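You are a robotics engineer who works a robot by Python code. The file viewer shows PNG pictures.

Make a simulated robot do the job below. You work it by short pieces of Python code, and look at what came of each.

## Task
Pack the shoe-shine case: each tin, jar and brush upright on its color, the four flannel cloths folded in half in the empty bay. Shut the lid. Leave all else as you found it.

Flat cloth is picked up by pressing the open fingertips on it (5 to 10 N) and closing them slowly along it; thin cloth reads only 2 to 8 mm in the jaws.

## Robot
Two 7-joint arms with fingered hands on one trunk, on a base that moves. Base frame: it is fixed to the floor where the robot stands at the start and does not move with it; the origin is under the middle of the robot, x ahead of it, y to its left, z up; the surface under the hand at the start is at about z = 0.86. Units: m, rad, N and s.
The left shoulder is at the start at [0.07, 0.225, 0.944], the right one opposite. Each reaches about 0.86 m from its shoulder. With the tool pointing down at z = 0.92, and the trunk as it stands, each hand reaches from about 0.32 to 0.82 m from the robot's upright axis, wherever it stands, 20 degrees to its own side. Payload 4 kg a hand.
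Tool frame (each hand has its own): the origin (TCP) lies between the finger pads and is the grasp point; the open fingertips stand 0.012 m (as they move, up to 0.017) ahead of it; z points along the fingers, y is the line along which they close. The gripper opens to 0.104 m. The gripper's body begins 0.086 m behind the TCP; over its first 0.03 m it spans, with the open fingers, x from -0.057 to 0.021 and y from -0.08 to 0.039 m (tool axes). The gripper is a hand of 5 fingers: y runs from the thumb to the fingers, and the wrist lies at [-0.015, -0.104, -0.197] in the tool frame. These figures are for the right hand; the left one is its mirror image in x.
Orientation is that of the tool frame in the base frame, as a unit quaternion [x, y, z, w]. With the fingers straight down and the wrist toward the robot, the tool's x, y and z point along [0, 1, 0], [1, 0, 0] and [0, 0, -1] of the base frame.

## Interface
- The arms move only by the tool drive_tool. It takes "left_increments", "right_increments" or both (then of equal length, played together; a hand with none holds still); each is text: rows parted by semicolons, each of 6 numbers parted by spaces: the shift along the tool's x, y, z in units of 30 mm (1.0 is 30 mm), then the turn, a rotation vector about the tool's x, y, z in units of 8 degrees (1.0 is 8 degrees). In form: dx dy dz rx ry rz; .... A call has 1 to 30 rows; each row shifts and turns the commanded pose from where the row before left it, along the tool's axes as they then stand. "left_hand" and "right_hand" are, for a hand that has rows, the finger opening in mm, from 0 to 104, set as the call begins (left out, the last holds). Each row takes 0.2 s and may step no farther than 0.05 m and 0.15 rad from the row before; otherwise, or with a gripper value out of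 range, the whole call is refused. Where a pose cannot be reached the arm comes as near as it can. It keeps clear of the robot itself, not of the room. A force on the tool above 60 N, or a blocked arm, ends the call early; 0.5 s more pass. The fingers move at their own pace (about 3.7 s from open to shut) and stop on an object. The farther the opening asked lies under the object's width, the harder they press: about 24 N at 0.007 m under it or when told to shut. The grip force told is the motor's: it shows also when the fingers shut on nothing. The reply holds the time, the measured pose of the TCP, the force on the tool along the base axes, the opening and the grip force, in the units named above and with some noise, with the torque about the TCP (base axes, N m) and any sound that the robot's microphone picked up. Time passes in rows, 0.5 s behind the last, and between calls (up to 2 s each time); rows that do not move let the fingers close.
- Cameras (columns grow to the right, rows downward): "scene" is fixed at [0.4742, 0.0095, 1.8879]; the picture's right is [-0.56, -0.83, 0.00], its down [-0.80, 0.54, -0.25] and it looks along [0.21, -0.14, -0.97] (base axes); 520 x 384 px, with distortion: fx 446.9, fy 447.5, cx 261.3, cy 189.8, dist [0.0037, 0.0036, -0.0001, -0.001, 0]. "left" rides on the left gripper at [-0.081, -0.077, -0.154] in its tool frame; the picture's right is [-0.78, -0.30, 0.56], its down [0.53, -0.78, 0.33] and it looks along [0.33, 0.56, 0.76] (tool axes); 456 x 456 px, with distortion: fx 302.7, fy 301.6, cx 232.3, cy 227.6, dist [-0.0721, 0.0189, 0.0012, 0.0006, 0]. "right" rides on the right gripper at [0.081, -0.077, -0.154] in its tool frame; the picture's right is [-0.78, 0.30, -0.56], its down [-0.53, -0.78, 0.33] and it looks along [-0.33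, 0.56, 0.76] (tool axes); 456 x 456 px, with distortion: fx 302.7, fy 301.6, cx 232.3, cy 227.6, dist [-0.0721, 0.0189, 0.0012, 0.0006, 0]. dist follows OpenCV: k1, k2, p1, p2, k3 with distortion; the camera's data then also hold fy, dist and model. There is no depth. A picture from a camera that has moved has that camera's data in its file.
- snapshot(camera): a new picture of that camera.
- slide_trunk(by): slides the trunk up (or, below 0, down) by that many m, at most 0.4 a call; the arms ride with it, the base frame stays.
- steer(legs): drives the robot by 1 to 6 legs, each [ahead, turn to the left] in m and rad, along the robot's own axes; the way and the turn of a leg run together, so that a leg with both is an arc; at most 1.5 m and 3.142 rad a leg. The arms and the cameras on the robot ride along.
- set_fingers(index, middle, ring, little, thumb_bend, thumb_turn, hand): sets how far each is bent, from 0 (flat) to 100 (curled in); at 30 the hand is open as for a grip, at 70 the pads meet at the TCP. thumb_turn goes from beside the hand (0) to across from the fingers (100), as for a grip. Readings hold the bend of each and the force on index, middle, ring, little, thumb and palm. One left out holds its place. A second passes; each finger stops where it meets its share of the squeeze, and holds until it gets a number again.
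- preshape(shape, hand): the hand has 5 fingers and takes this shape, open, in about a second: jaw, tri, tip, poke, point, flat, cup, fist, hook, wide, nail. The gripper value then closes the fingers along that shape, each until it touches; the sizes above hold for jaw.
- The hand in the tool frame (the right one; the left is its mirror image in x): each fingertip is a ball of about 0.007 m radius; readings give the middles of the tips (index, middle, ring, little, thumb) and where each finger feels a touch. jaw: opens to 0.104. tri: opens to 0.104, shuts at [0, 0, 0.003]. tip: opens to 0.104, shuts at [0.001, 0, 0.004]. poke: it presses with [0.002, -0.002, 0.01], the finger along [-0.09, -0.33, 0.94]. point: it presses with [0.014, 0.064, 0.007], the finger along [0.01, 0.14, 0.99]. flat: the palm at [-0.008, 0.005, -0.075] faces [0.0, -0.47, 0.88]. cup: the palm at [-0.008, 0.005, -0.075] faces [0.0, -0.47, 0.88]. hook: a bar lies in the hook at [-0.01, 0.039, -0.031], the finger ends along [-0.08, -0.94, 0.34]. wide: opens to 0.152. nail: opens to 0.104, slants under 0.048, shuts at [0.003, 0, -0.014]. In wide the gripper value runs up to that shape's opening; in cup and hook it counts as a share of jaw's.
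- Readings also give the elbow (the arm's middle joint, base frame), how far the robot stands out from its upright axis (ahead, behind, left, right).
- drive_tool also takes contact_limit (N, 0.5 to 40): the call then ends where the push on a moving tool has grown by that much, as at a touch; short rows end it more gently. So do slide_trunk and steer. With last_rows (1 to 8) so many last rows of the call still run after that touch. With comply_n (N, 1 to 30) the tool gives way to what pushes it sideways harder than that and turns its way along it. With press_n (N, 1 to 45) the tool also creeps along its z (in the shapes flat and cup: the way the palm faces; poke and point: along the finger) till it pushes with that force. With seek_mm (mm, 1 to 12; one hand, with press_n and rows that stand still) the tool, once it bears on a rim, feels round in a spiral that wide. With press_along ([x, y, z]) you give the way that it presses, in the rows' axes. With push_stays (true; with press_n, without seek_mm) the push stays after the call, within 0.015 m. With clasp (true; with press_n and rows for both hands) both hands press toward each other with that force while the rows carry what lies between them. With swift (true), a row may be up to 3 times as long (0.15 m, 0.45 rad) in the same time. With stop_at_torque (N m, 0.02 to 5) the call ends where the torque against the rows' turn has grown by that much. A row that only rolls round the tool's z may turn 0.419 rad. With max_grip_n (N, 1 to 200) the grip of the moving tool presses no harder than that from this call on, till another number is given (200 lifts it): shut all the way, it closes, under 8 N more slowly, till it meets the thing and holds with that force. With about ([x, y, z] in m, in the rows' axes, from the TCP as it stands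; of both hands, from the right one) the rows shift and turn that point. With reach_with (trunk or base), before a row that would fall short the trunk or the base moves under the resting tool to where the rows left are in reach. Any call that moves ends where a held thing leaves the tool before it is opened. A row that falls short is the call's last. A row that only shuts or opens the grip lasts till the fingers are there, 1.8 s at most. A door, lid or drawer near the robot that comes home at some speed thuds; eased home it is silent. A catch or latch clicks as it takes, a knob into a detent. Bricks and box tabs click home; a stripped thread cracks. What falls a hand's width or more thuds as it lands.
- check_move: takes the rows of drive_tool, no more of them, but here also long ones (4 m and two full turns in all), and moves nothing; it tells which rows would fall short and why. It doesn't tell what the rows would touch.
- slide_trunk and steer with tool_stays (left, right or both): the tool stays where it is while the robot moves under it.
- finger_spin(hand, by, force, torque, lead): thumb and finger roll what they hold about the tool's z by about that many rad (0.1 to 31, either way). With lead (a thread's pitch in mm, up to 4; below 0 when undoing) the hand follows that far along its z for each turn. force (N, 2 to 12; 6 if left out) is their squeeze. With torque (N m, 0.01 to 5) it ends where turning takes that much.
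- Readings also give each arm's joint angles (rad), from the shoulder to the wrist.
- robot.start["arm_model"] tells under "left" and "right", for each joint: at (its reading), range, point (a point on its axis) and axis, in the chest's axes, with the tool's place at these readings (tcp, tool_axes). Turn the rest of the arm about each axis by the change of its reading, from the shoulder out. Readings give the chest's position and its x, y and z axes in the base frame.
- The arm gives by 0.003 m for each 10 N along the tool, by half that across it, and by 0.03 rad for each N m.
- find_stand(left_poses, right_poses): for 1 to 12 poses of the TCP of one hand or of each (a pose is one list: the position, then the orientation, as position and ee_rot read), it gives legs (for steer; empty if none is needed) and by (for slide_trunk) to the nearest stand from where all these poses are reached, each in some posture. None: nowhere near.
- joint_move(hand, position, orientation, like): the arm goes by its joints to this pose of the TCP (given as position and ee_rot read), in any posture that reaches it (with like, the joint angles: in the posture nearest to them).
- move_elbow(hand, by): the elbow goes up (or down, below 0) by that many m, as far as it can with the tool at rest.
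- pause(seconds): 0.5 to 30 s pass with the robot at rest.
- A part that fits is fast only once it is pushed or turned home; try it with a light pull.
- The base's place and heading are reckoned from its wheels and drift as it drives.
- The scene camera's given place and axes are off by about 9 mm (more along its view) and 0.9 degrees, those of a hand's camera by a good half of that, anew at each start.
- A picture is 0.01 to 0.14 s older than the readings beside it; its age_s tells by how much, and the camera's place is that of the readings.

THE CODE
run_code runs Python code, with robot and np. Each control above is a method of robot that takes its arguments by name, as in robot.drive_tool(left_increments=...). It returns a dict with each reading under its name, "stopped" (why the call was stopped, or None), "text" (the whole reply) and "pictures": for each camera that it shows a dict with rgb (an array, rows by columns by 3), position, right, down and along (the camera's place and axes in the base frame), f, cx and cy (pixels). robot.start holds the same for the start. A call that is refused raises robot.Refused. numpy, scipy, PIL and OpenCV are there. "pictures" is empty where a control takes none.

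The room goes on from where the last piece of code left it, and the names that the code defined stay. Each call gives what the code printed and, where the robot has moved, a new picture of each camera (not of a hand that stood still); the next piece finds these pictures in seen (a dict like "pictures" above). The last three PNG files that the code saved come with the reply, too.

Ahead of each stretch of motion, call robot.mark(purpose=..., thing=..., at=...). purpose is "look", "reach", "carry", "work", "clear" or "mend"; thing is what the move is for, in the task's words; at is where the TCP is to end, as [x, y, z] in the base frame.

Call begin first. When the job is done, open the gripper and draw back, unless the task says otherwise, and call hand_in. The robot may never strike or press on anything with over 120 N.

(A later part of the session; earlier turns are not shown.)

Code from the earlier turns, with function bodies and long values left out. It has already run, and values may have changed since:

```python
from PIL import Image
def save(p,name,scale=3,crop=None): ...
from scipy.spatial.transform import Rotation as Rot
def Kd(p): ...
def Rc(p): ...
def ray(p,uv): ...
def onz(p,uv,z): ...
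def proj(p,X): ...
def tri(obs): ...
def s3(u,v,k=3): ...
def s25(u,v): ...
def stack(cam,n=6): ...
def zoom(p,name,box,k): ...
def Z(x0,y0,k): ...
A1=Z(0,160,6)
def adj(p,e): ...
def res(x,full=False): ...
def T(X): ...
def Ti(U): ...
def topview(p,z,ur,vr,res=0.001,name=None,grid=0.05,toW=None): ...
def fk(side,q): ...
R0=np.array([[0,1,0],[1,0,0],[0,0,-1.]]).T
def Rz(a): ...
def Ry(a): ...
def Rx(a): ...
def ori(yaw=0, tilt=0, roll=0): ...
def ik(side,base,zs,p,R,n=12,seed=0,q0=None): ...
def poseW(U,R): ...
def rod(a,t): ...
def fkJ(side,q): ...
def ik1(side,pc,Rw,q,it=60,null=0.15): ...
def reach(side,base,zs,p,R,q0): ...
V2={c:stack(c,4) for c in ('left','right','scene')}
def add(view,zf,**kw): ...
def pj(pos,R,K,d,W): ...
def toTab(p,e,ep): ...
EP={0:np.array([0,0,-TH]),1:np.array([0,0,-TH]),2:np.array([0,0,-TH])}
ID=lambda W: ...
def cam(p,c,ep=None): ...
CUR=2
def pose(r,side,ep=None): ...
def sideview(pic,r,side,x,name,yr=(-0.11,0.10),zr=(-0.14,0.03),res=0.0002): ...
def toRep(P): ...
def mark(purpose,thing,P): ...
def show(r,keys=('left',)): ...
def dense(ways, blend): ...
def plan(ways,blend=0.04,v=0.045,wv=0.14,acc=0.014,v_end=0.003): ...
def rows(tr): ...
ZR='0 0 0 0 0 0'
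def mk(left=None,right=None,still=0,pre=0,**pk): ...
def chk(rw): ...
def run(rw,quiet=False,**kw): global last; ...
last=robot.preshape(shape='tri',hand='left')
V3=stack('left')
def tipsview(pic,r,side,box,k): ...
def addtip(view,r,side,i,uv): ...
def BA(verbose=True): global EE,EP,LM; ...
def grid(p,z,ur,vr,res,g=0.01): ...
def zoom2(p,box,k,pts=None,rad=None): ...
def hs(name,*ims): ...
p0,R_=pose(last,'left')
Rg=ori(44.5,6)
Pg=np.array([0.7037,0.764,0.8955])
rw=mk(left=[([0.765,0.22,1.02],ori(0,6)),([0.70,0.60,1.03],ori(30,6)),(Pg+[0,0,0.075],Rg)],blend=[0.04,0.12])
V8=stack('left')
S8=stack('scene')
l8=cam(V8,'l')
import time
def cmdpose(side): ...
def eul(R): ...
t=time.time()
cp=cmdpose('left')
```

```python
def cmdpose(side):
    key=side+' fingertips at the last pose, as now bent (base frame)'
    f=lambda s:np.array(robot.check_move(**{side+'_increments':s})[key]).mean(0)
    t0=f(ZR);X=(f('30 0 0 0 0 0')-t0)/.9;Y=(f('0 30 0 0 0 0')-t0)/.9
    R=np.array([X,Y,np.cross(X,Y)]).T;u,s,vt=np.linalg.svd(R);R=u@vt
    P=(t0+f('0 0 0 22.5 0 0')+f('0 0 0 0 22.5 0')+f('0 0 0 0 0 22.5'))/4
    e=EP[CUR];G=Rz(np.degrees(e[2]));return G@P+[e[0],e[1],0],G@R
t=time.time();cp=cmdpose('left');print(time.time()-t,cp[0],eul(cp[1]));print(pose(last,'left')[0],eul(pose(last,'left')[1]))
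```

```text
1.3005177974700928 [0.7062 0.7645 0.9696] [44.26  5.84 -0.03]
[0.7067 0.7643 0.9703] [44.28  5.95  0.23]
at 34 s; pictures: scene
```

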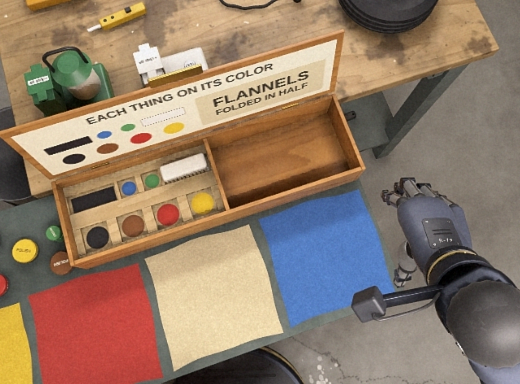

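```python
def mk(left=None,right=None,still=0,pre=0,**pk):
    sides=[s for s,w in (('left',left),('right',right)) if w is not None]
    ways=[[cmdpose(s)]+[(np.array(p,float),R) for p,R in w] for s,w in (('left',left),('right',right)) if w is not None]
    return {s:[ZR]*pre+rows(tr)+[ZR]*still for s,tr in zip(sides,plan(ways,**pk))}
def chk(rw):
    print(len(list(rw.values())[0]),'rows;',[l for l in robot.check_move(**{s+'_increments':'; '.join(x[:30]) for s,x in rw.items()})['text'].split('\n') if 'fingertips' not in l])
def grid(p,z,ur,vr,res,g=0.01):
    topview(p,z,ur,vr,res,'/tmp/g.bmp',g,ID);return np.array(Image.open('/tmp/g.bmp'))
Rg=ori(44.0,6);Pg=np.array([0.7045,0.7649,0.8945])+ori(44,0)[:,1]*0.0005
run(mk(left=[(Pg+[0,0,0.035],Rg),(Pg,Rg)],blend=0.02,v=0.03))
run({'left':[ZR]},left_hand=0,max_grip_n=12);print(last['left_fingertips'],last['left_bend'])
V9=stack('left');r9=last
hs('c.png',grid(cam(V9,'l'),0.897,(0.63,0.83),(0.68,0.84),0.0002))
```

```text
stopped: None t 35.7
left [0.7047 0.7648 0.8947] yaw/tilt/roll [44.3  5.9  0.3] F [1.4, -0.7, 1.9] w 0.0518 g 0.2 ff [0.0, 0.0, 0.0, 0.0, 0.1, 0.1] 
    q [2.265, 1.573, -2.211, 1.843, 0.853, -1.454, 1.36] elb [0.333 0.837 1.064] chest z 1.0629
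>> left joints allow a turn about the tool's z of: [3.665, -2.094]
stopped: None t 37.4
left [0.7047 0.7648 0.8951] yaw/tilt/roll [44.3  5.9  0.2] F [1.1, -0.9, 1.7] w 0.03 g 11.9 ff [5.3, 6.2, 0.0, 0.0, 11.2, 0.0] 
    q [2.265, 1.573, -2.21, 1.841, 0.853, -1.456, 1.358] elb [0.333 0.837 1.064] chest z 1.0629
>> left_touch: [[-0.0077, 0.0175, 0.0031], [0.0084, 0.0154, 0.0039], -, -, [0.0, -0.0203, 0.0035]]
>> left joints allow a turn about the tool's z of: [3.665, -2.094]
[[-0.0078, 0.0222, 0.0039], [0.0086, 0.0207, 0.004], [0.0248, -0.0076, -0.06], [0.0362, -0.0077, -0.0673], [-0.0005, -0.024, 0.0038]] [59.0, 59.0, 99.0, 100.0, 57.0, 100.0]
at 37 s; pictures: scene, left, c.png
```

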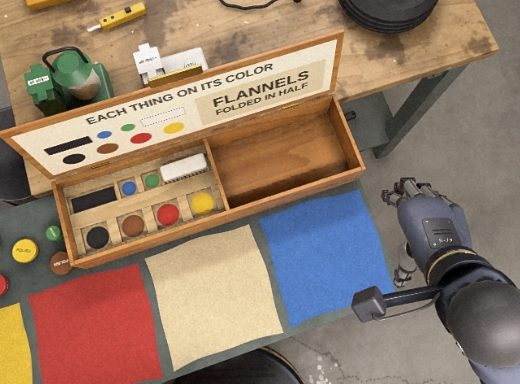

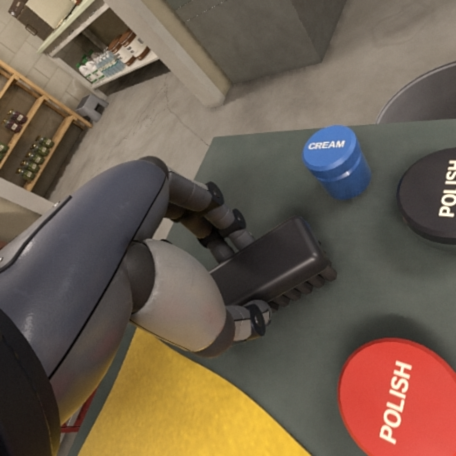

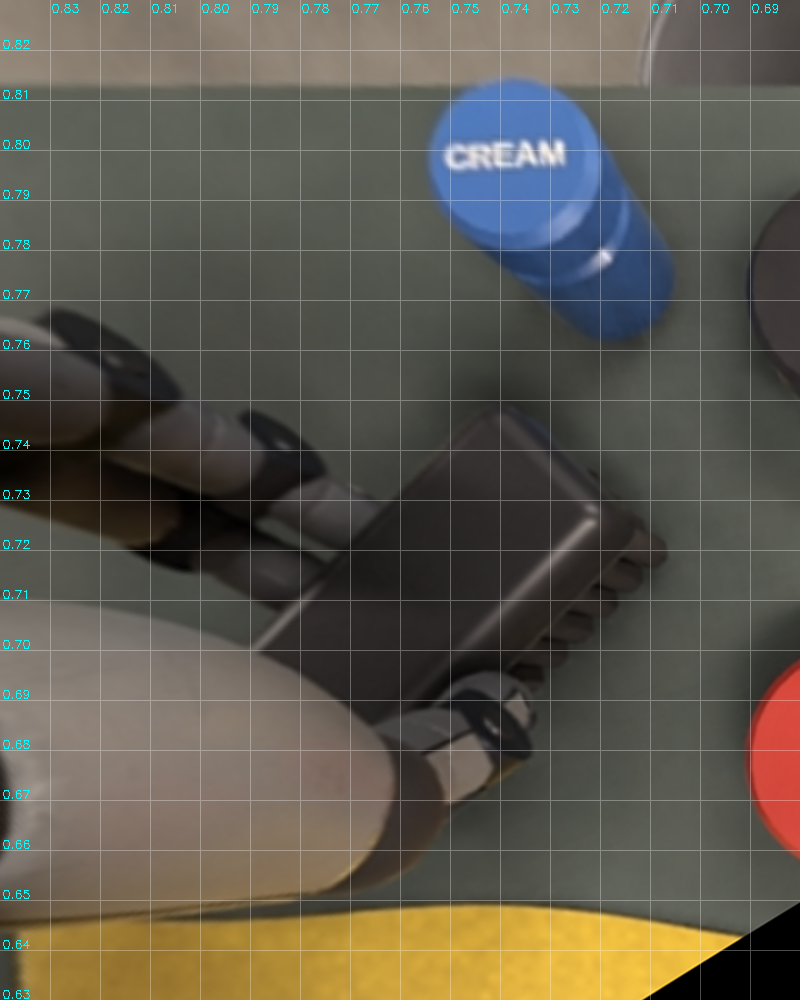

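```python
p0,R_=pose(last,'left');Rp=ori(-1.5,6);Ph=np.array([0.7868,0.4115,0.966])
rw=mk(left=[([p0[0],p0[1],1.02],ori(40,6)),([0.76,0.50,1.03],ori(5,6)),([0.782,0.412,1.02],Rp),(Ph,Rp)],blend=[0.07,0.05,0.035]);chk(rw)
mark('carry','black brush',[0.787,0.412,0.941])
run(rw);V10=stack('left');r10=last;l10=cam(V10,'l');dz=pose(last,'left')[0][2]-p0[2]
zoom(V10,'b.png',(100,130,456,456),4)
hs('c.png',grid(l10,0.9157,(0.72,0.84),(0.31,0.47),0.0002),grid(l10,0.897+dz,(0.72,0.84),(0.31,0.47),0.0002))
```

```text
15 rows; ['every row is in reach']
stopped: None t 41.0
left [0.7869 0.4106 0.9655] yaw/tilt/roll [-1.2  5.8  0. ] F [0.2, 0.4, 0.2] w 0.0298 g 12.4 ff [5.2, 6.2, 0.0, 0.0, 11.4, 0.0] 
    q [2.032, 0.836, -1.95, 1.653, 1.19, -1.171, 1.183] elb [0.491 0.687 1.161] chest z 1.063
>> left_touch: [[-0.0086, 0.0169, 0.0042], [0.0081, 0.0155, 0.0034], -, -, [-0.0008, -0.0195, 0.0033]]
>> left joints allow a turn about the tool's z of: [2.269, -2.094]
at 41 s; pictures: scene, left, b.png, c.png
```

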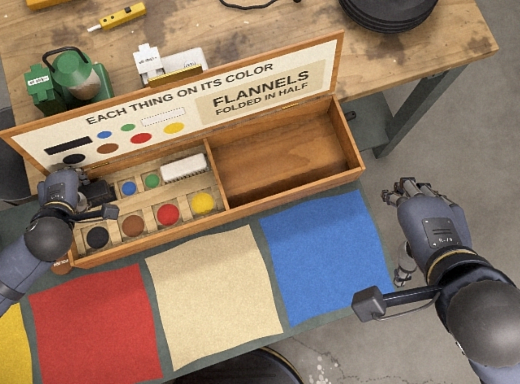

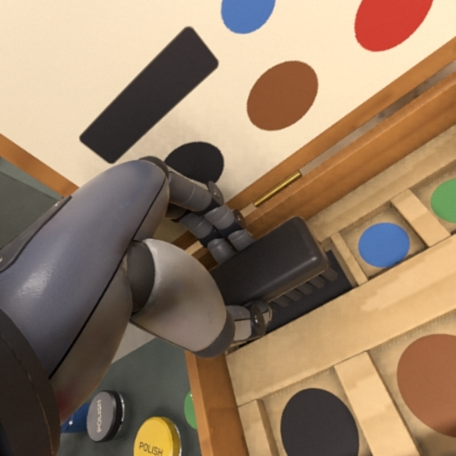

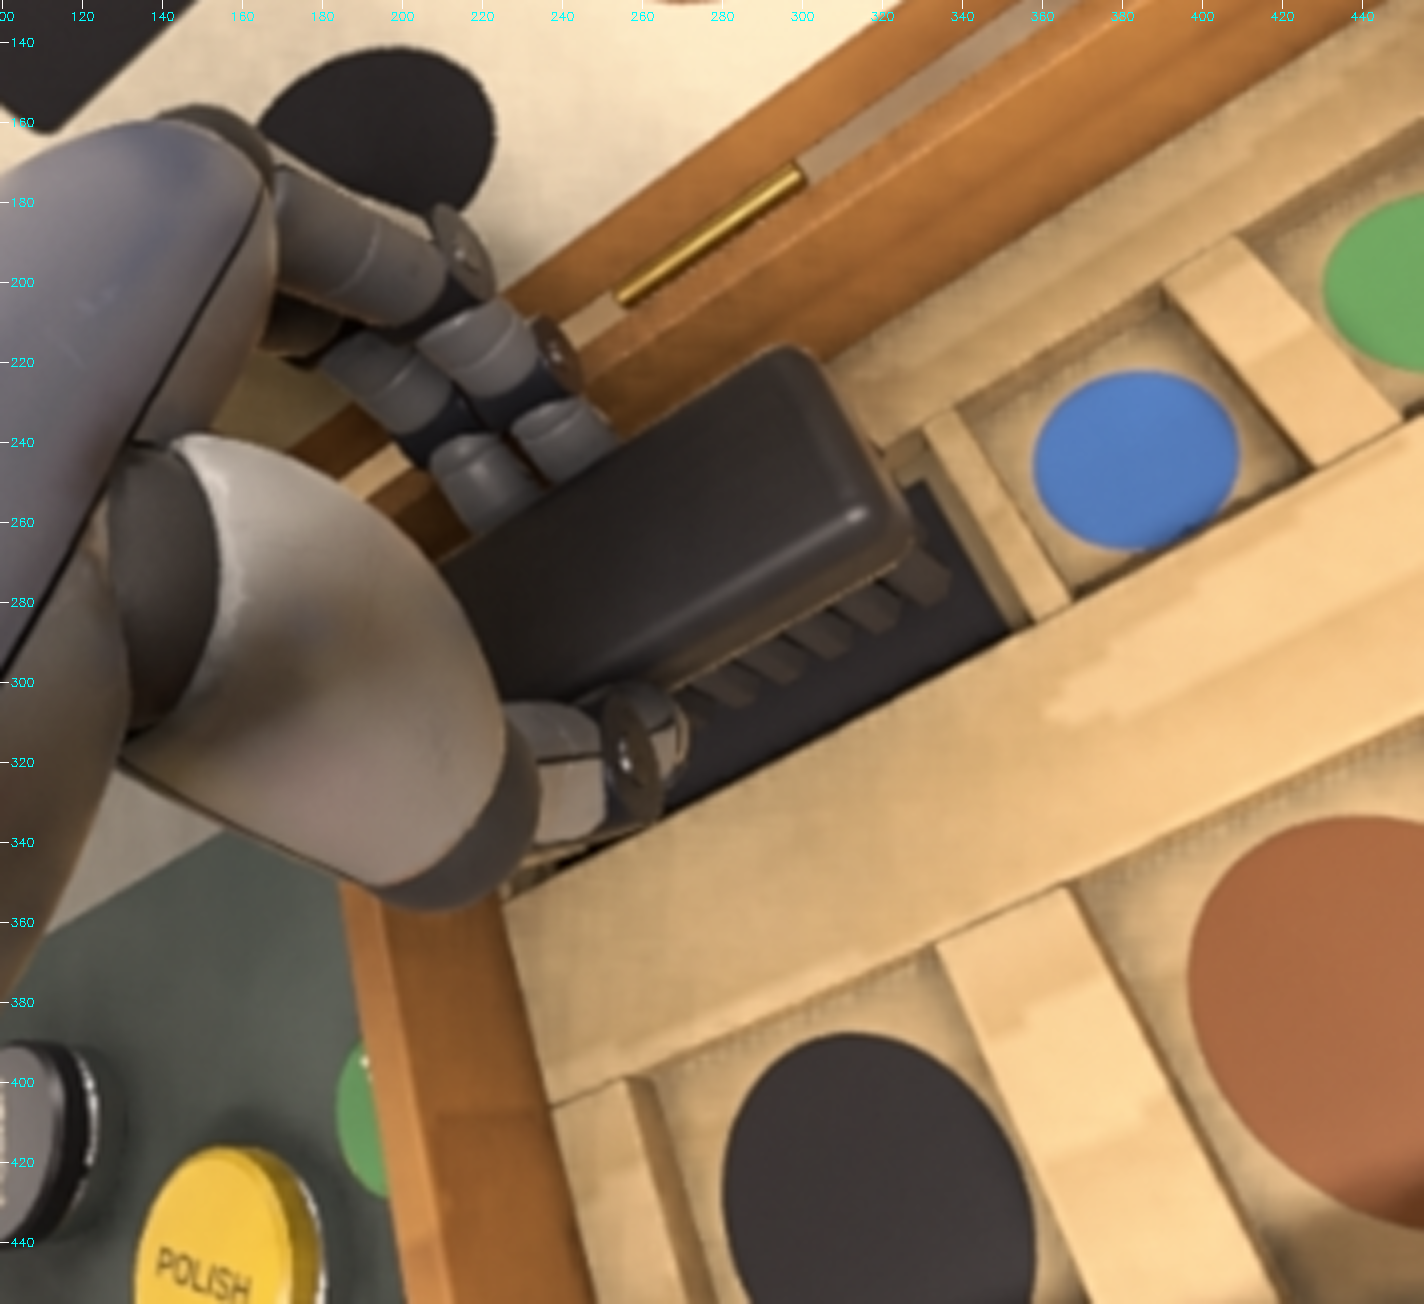

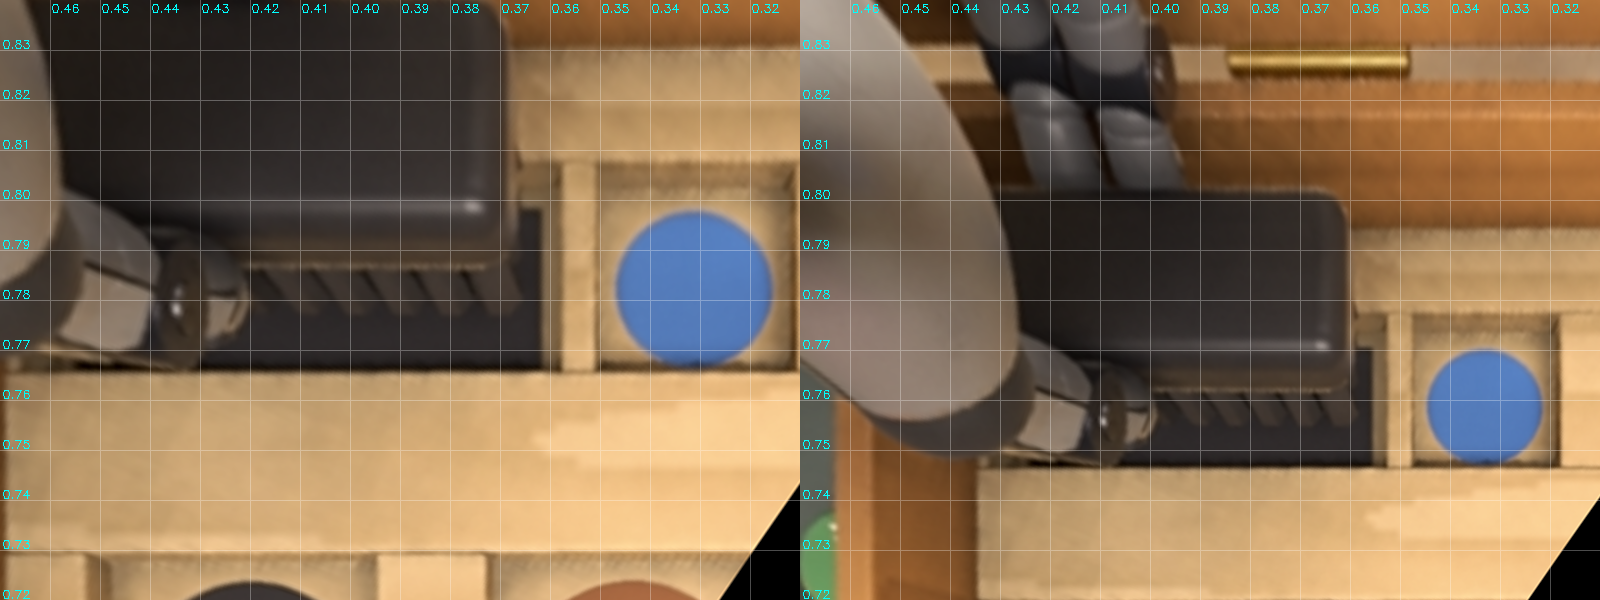

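```python
Rp=ori(-1.1,6);Pp=np.array([0.7880,0.4122,0.9398])
run(mk(left=[(Pp+[0,0,0.015],Rp),(Pp,Rp)],blend=0.004,v=0.006),contact_limit=6)
```

```text
stopped: None t 42.5
left [0.7876 0.412  0.9412] yaw/tilt/roll [-1.1  6.   0. ] F [-0.6, 0.7, 4.3] w 0.0293 g 11.8 ff [4.9, 10.8, 0.0, 0.0, 12.7, 0.0] 
    q [1.986, 0.845, -1.958, 1.67, 1.136, -1.141, 1.222] elb [0.494 0.689 1.15 ] chest z 1.063
>> left_touch: [[-0.0084, 0.0168, 0.0038], [0.0084, 0.0154, 0.0034], -, -, [0.0003, -0.0203, 0.0042]]
>> left joints allow a turn about the tool's z of: [2.269, -2.094]
at 42 s; pictures: scene, left
```

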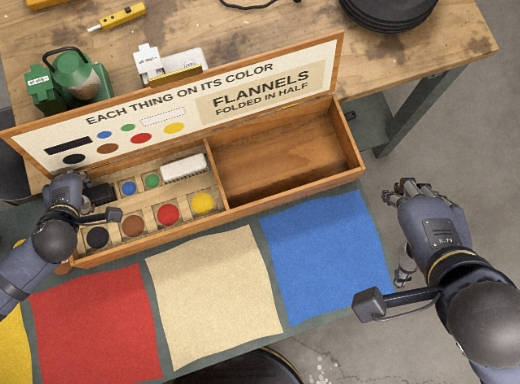

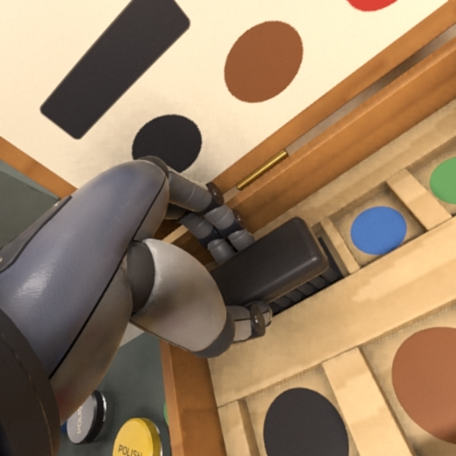

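```python
p0,R_=pose(last,'left')
mark('clear','black brush',p0+[-0.004,0,0.04])
run(mk(left=[(p0+[-0.003,0,0.035],R_)],pre=2,v=0.02,v_end=0.012),left_hand=42);V11=stack('left',3);r11=last
Rg=ori(0,6);Pg=np.array([0.7945,0.7346,0.897])
rw=mk(left=[([0.778,0.43,1.0],ori(0,6)),([0.79,0.7346,0.995],Rg),(Pg,Rg)],blend=[0.02,0.055]);chk(rw)
mark('reach','blue jar',Pg)
run(rw,left_hand=48);V12=stack('left');r12=last
hs('c.png',grid(cam(V12,'l'),0.9012,(0.68,0.84),(0.62,0.78),0.0002))
zoom(V11,'b.png',(100,130,456,456),3)
```

```text
stopped: None t 45.5
left [0.7843 0.4128 0.976 ] yaw/tilt/roll [-1.1  6.   0. ] F [1.3, -0.2, -1.1] w 0.0422 g 0.1 ff [0.0, 0.0, 0.0, 0.1, 0.1, 0.1] 
    q [2.053, 0.841, -1.946, 1.66, 1.203, -1.185, 1.175] elb [0.489 0.69  1.165] chest z 1.0633
>> left joints allow a turn about the tool's z of: [2.269, -2.094]
13 rows; ['every row is in reach']
stopped: None t 48.6
left [0.7935 0.735  0.8963] yaw/tilt/roll [ 0.2  6.  -0.1] F [2.5, -0.1, 2.4] w 0.0468 g 0.1 ff [0.0, 0.1, 0.0, 0.1, 0.0, 0.0] 
    q [1.977, 1.452, -1.972, 1.466, 1.349, -0.867, 0.4] elb [0.367 0.822 1.079] chest z 1.0634
>> left joints allow a turn about the tool's z of: [1.396, -2.443]
at 49 s; pictures: scene, left, c.png, b.png
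```

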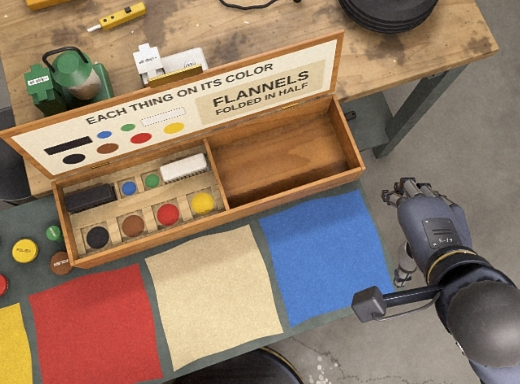

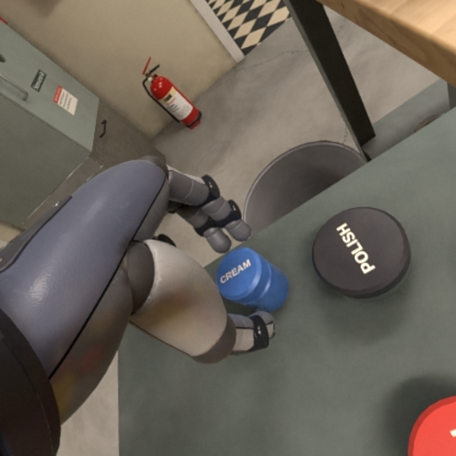

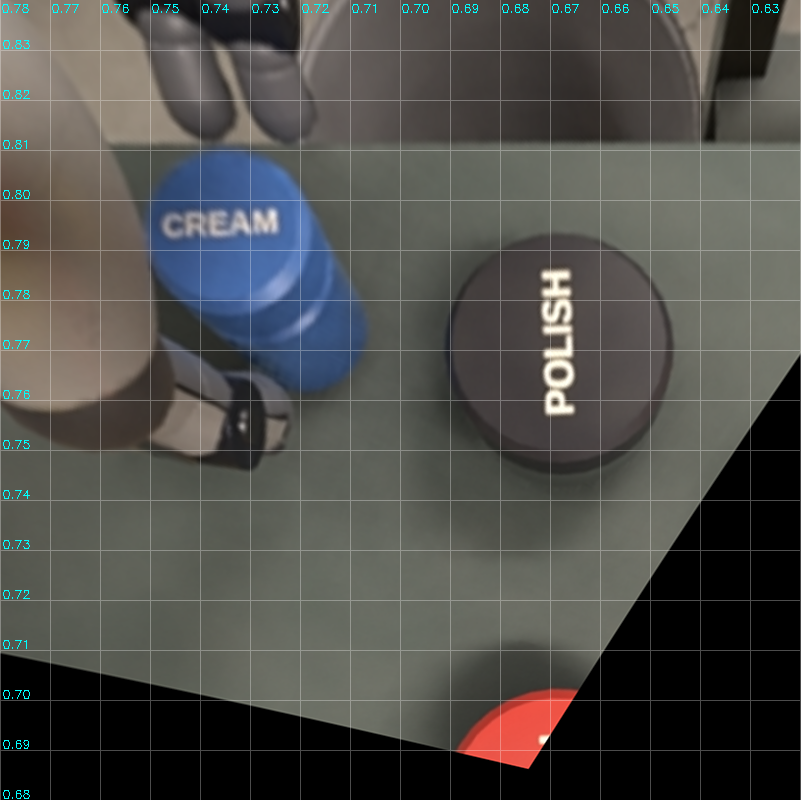

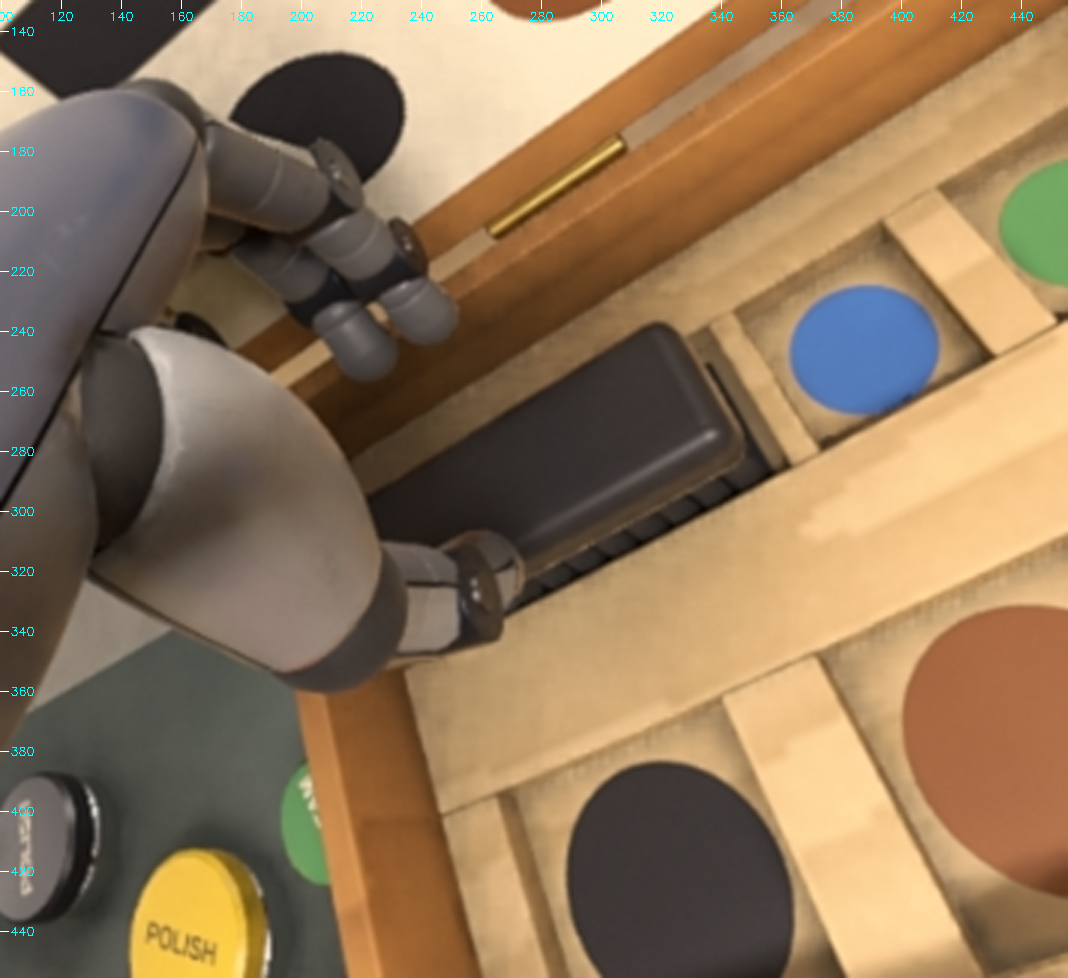

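```python
run({'left':[ZR]},left_hand=0,max_grip_n=10);print(last['left_fingertips'],last['left_bend'])
V13=stack('left',4);r13=last
assert 0.02<last['left_gripper_width']<0.036
p0,R_=pose(last,'left');Rp=ori(0,6);Ph=np.array([0.7865,0.3312,0.966])
rw=mk(left=[([p0[0]-0.003,p0[1],1.015],Rp),([0.775,0.50,1.02],Rp),([0.782,0.3312,1.015],Rp),(Ph,Rp)],blend=[0.07,0.05,0.035]);chk(rw)
mark('carry','blue jar',[0.7865,0.3312,0.942])
run(rw);V14=stack('left');r14=last;l14=cam(V14,'l');dz=pose(last,'left')[0][2]-p0[2];print(last['left_fingertips'])
hs('b.png',zoom2(V13,(170,190,330,370),5),zoom2(V14,(170,190,330,370),5))
hs('c.png',grid(l14,0.9157,(0.72,0.84),(0.23,0.39),0.0002),grid(l14,0.9012+dz,(0.72,0.84),(0.23,0.39),0.0002))
```

```text
stopped: None t 50.1
left [0.7936 0.735  0.8962] yaw/tilt/roll [ 0.2  6.  -0.1] F [2.2, 0.1, 2.2] w 0.0283 g 10.2 ff [4.3, 5.1, 0.0, 0.0, 9.7, 0.1] 
    q [1.977, 1.452, -1.974, 1.466, 1.351, -0.867, 0.4] elb [0.367 0.822 1.079] chest z 1.0634
>> left_touch: [[-0.0064, 0.0159, 0.0031], [0.008, 0.0165, 0.0028], -, -, [-0.0002, -0.0162, 0.0033]]
>> left joints allow a turn about the tool's z of: [1.396, -2.443]
[[-0.009, 0.0214, 0.0039], [0.0093, 0.0215, 0.004], [0.0255, -0.0066, -0.0606], [0.0364, -0.0079, -0.0658], [0.0002, -0.0207, 0.0025]] [60.0, 59.0, 98.0, 99.0, 60.0, 100.0]
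16 rows; ['every row is in reach']
stopped: None t 53.7
left [0.786  0.3306 0.9656] yaw/tilt/roll [ 0.2  6.  -0. ] F [1.4, -0.2, 1.8] w 0.0266 g 11.0 ff [3.8, 4.8, 0.0, 0.0, 9.1, 0.0] 
    q [2.004, 0.614, -1.941, 1.55, 1.197, -1.215, 1.319] elb [0.516 0.619 1.174] chest z 1.0626
>> left_touch: [[-0.0067, 0.0167, 0.003], [0.0079, 0.0155, 0.0031], -, -, [0.0001, -0.0159, 0.0041]]
>> left joints allow a turn about the tool's z of: [2.094, -1.745]
[[-0.0091, 0.0195, 0.0034], [0.0093, 0.0215, 0.004], [0.0253, -0.0041, -0.0645], [0.037, -0.006, -0.0708], [0.0005, -0.0223, 0.0023]]
at 54 s; pictures: scene, left, z.png, b.png, c.png
```

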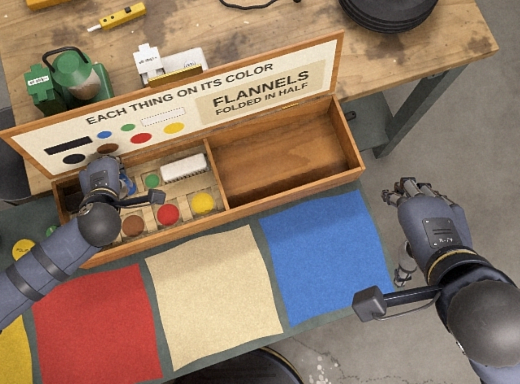

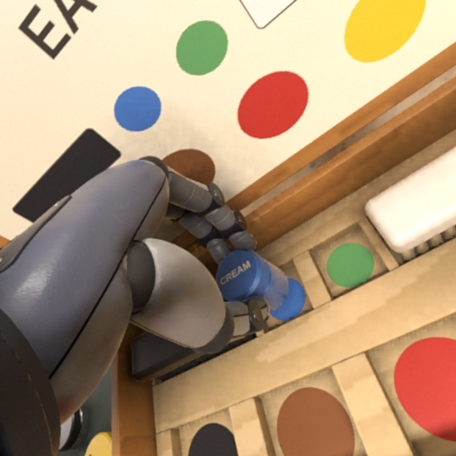

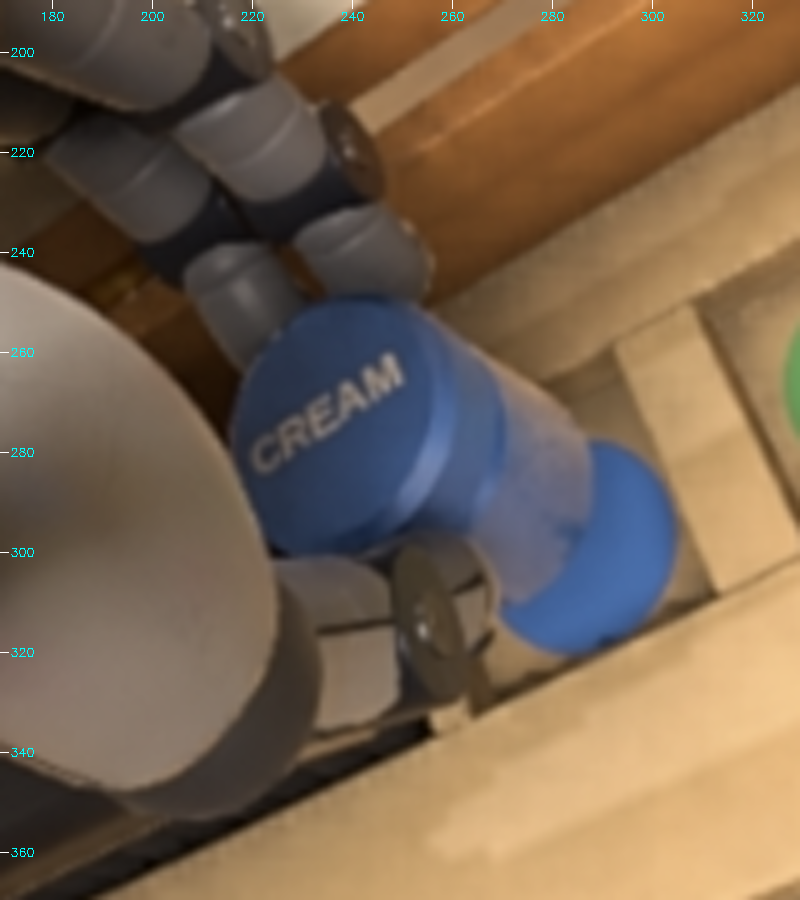

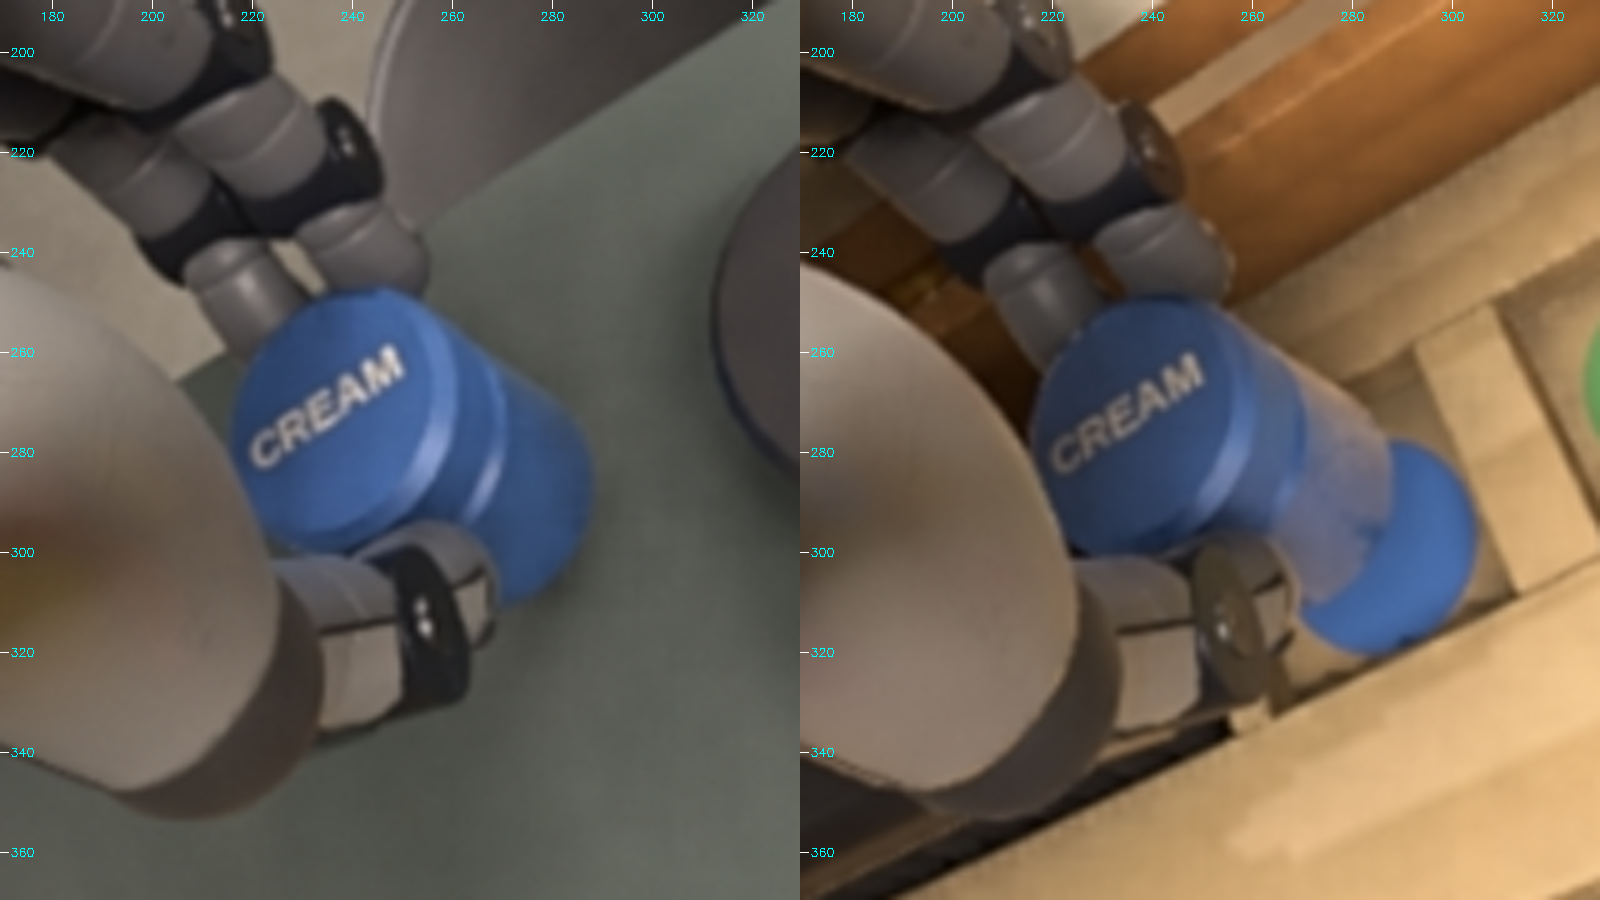

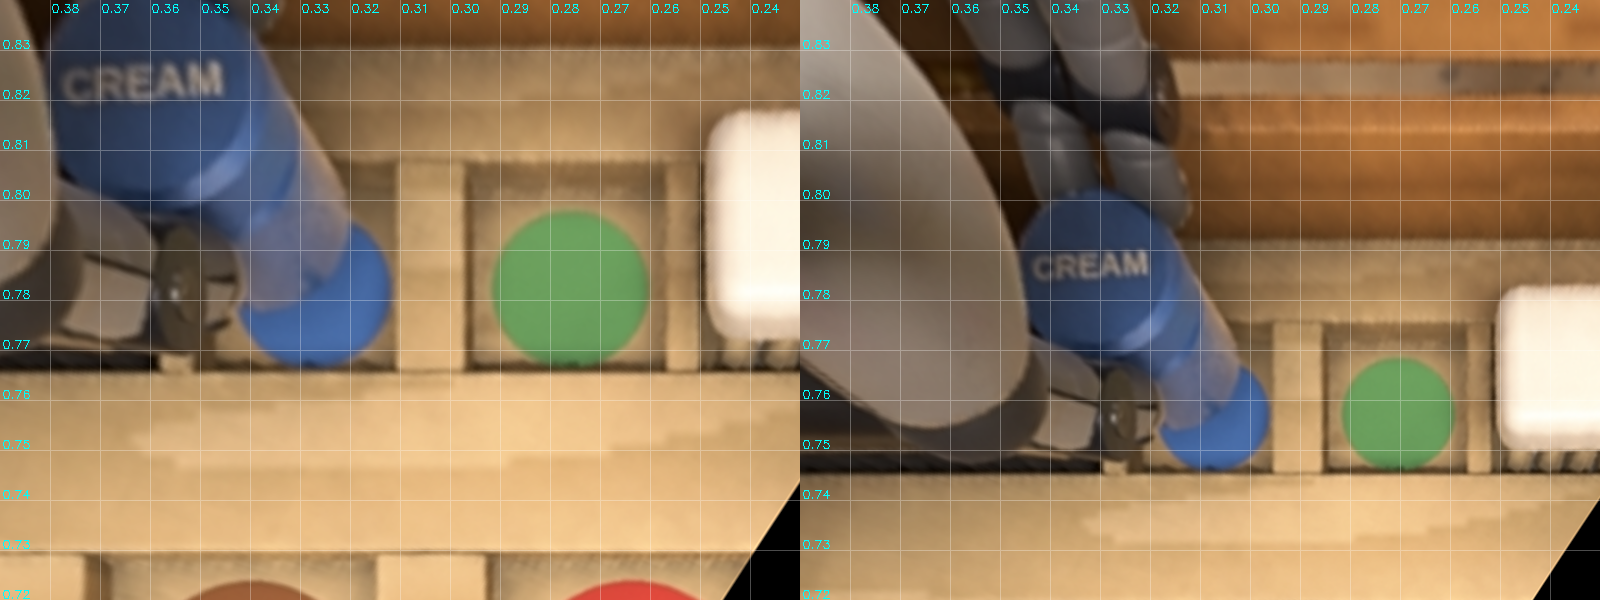

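```python
Pp=np.array([0.7866,0.3314,0.9412])
run(mk(left=[(Pp+[0,0,0.015],Rp),(Pp,Rp)],blend=0.004,v=0.006),contact_limit=6)
sS=cam(S8,'s',0);print(onz(sS,A1(320,439),0.9012),onz(cam(V2['left'],'l'),Z(150,300,7)(919,320),0.9012))
hs('c.png',grid(cam(V11,'l'),0.9012,(0.68,0.80),(0.46,0.58),0.00025),grid(sS,0.9012,(0.68,0.80),(0.46,0.58),0.00025),grid(cam(V2['left'],'l'),0.9012,(0.68,0.80),(0.46,0.58),0.00025))
```

```text
stopped: None t 55.0
left [0.7863 0.3313 0.9423] yaw/tilt/roll [ 0.2  6.1 -0. ] F [2.0, -1.3, 2.5] w 0.0266 g 9.9 ff [4.1, 4.9, 0.1, 0.0, 9.2, 0.0] 
    q [1.963, 0.621, -1.95, 1.567, 1.152, -1.194, 1.356] elb [0.52  0.62  1.163] chest z 1.0626
>> left_touch: [[-0.0068, 0.0156, 0.0034], [0.008, 0.0162, 0.0037], -, -, [0.0007, -0.0166, 0.0042]]
>> left joints allow a turn about the tool's z of: [2.094, -1.745]
[0.7427 0.516  0.9012] [0.7433 0.5162 0.9012]
at 55 s; pictures: scene, left, c.png
```

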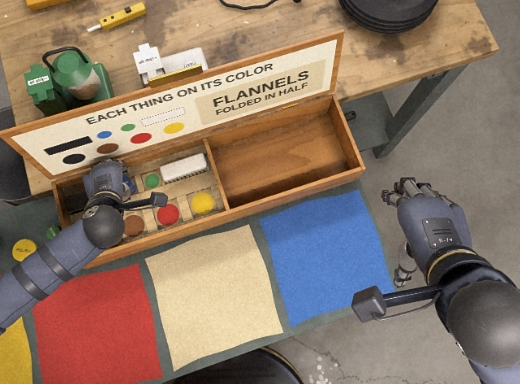

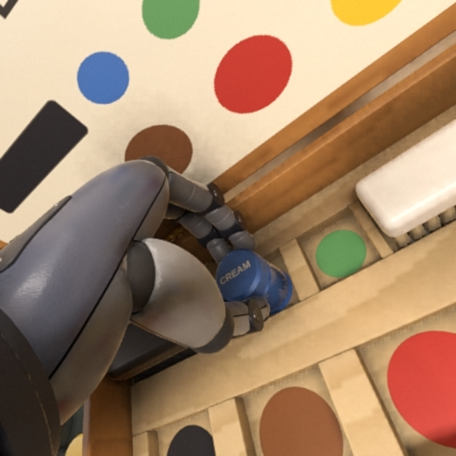

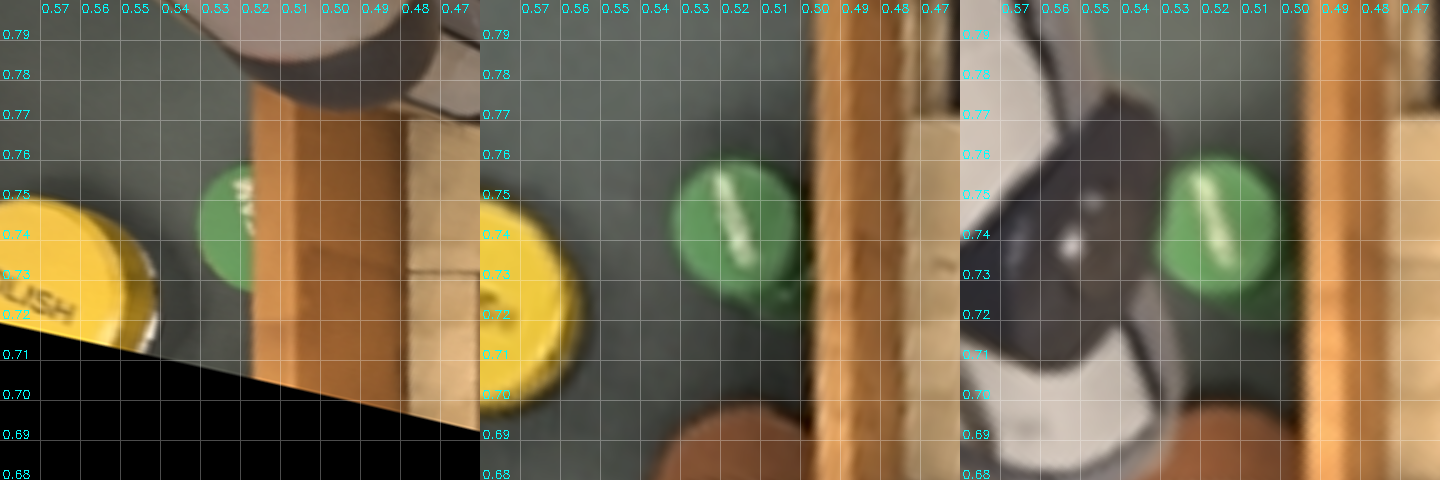

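```python
p0,R_=pose(last,'left')
mark('clear','blue jar',p0+[-0.003,0,0.035])
run(mk(left=[(p0+[-0.002,0,0.035],R_)],pre=2,v=0.02,v_end=0.012),left_hand=39,quiet=True)
Rg=ori(0,6);Pg=np.array([0.7432,0.5153,0.8965])
rw=mk(left=[([0.775,0.35,0.998],Rg),([0.7432,0.5165,0.998],Rg),(Pg,Rg)],blend=[0.02,0.03],v=0.04);chk(rw)
mark('reach','green jar',Pg)
run(rw,left_hand=46);V15=stack('left');r15=last
hs('c.png',grid(cam(V15,'l'),0.9012,(0.66,0.80),(0.44,0.58),0.0002))
```

```text
11 rows; ['every row is in reach']
stopped: None t 59.9
left [0.7431 0.5151 0.8961] yaw/tilt/roll [ 0.2  6.  -0. ] F [1.0, -1.9, 2.0] w 0.0442 g 0.1 ff [0.0, 0.1, 0.0, 0.1, 0.0, 0.0] 
    q [1.995, 1.19, -2.028, 1.922, 1.002, -1.1, 1.196] elb [0.431 0.775 1.113] chest z 1.0633
>> left joints allow a turn about the tool's z of: [3.491, -2.269]
at 60 s; pictures: scene, left, c.png
```

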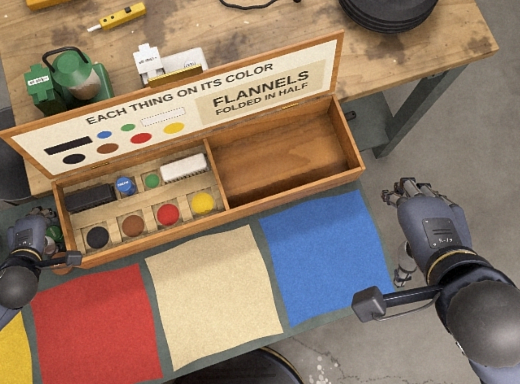

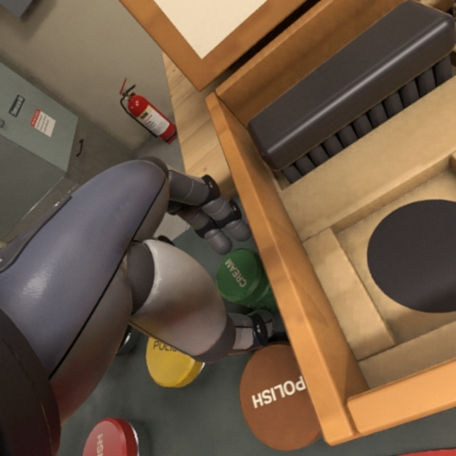

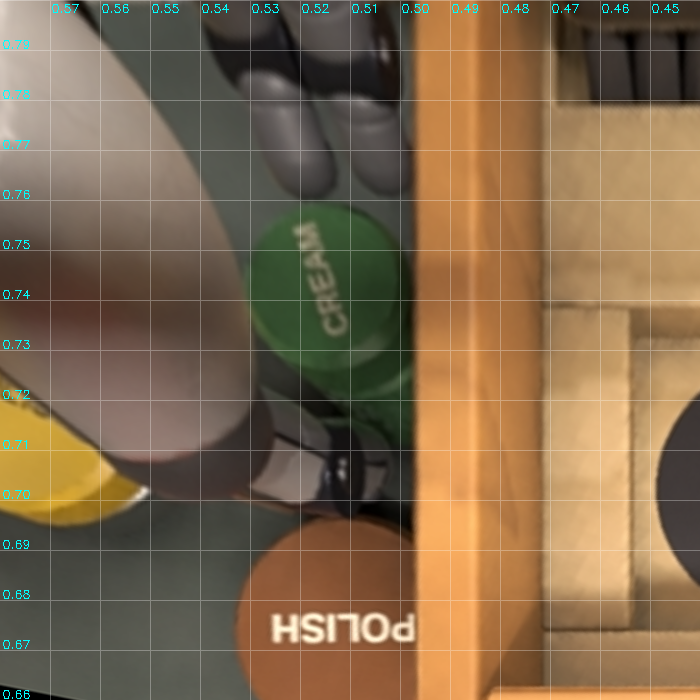

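```python
run({'left':[ZR]},left_hand=0,max_grip_n=10);print(last['left_fingertips'],last['left_bend'])
V16=stack('left',4);r16=last
assert 0.02<last['left_gripper_width']<0.036
p0,R_=pose(last,'left');Rp=ori(0,6);Ph=np.array([0.7868,0.2772,0.966])
rw=mk(left=[([p0[0],p0[1]+0.002,1.02],Rp),([0.782,0.2772,1.02],Rp),(Ph,Rp)],blend=[0.035,0.035],v=0.04);chk(rw)
mark('carry','green jar',[0.7868,0.2772,0.942])
run(rw);V17=stack('left');r17=last;l17=cam(V17,'l');dz=pose(last,'left')[0][2]-p0[2];print(last['left_fingertips'])
hs('c.png',grid(l17,0.9157,(0.72,0.84),(0.18,0.34),0.0002),grid(l17,0.9012+dz,(0.72,0.84),(0.18,0.34),0.0002))
```

```text
stopped: None t 61.4
left [0.7432 0.5149 0.8963] yaw/tilt/roll [ 0.2  6.  -0. ] F [1.2, -1.6, 2.0] w 0.0264 g 7.7 ff [2.8, 4.6, 0.0, 0.0, 7.4, 0.0] 
    q [1.995, 1.189, -2.028, 1.922, 1.004, -1.1, 1.196] elb [0.431 0.775 1.113] chest z 1.0633
>> left_touch: [[-0.0074, 0.016, 0.0039], [0.0057, 0.0172, 0.0046], -, -, [-0.0003, -0.0159, 0.0042]]
>> left joints allow a turn about the tool's z of: [3.491, -2.269]
[[-0.0095, 0.0206, 0.0043], [0.0083, 0.0204, 0.0047], [0.025, -0.0067, -0.0592], [0.0358, -0.0077, -0.0665], [0.0011, -0.0222, 0.0032]] [60.0, 59.0, 98.0, 99.0, 60.0, 100.0]
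13 rows; ['every row is in reach']
stopped: None t 64.7
left [0.7863 0.2775 0.9652] yaw/tilt/roll [ 0.2  6.  -0. ] F [0.4, -0.6, 1.5] w 0.0264 g 7.5 ff [3.0, 4.4, 0.1, 0.0, 7.4, 0.0] 
    q [1.972, 0.466, -1.925, 1.44, 1.213, -1.23, 1.358] elb [0.527 0.57  1.177] chest z 1.0646
>> left_touch: [[-0.0067, 0.0147, 0.0024], [0.0063, 0.0165, 0.0035], -, -, [-0.0003, -0.0162, 0.004]]
>> left joints allow a turn about the tool's z of: [2.094, -1.396]
[[-0.0095, 0.0206, 0.0043], [0.0083, 0.0204, 0.0047], [0.0249, -0.004, -0.066], [0.0368, -0.0049, -0.071], [0.0011, -0.0222, 0.0032]]
at 65 s; pictures: scene, left, c.png
```

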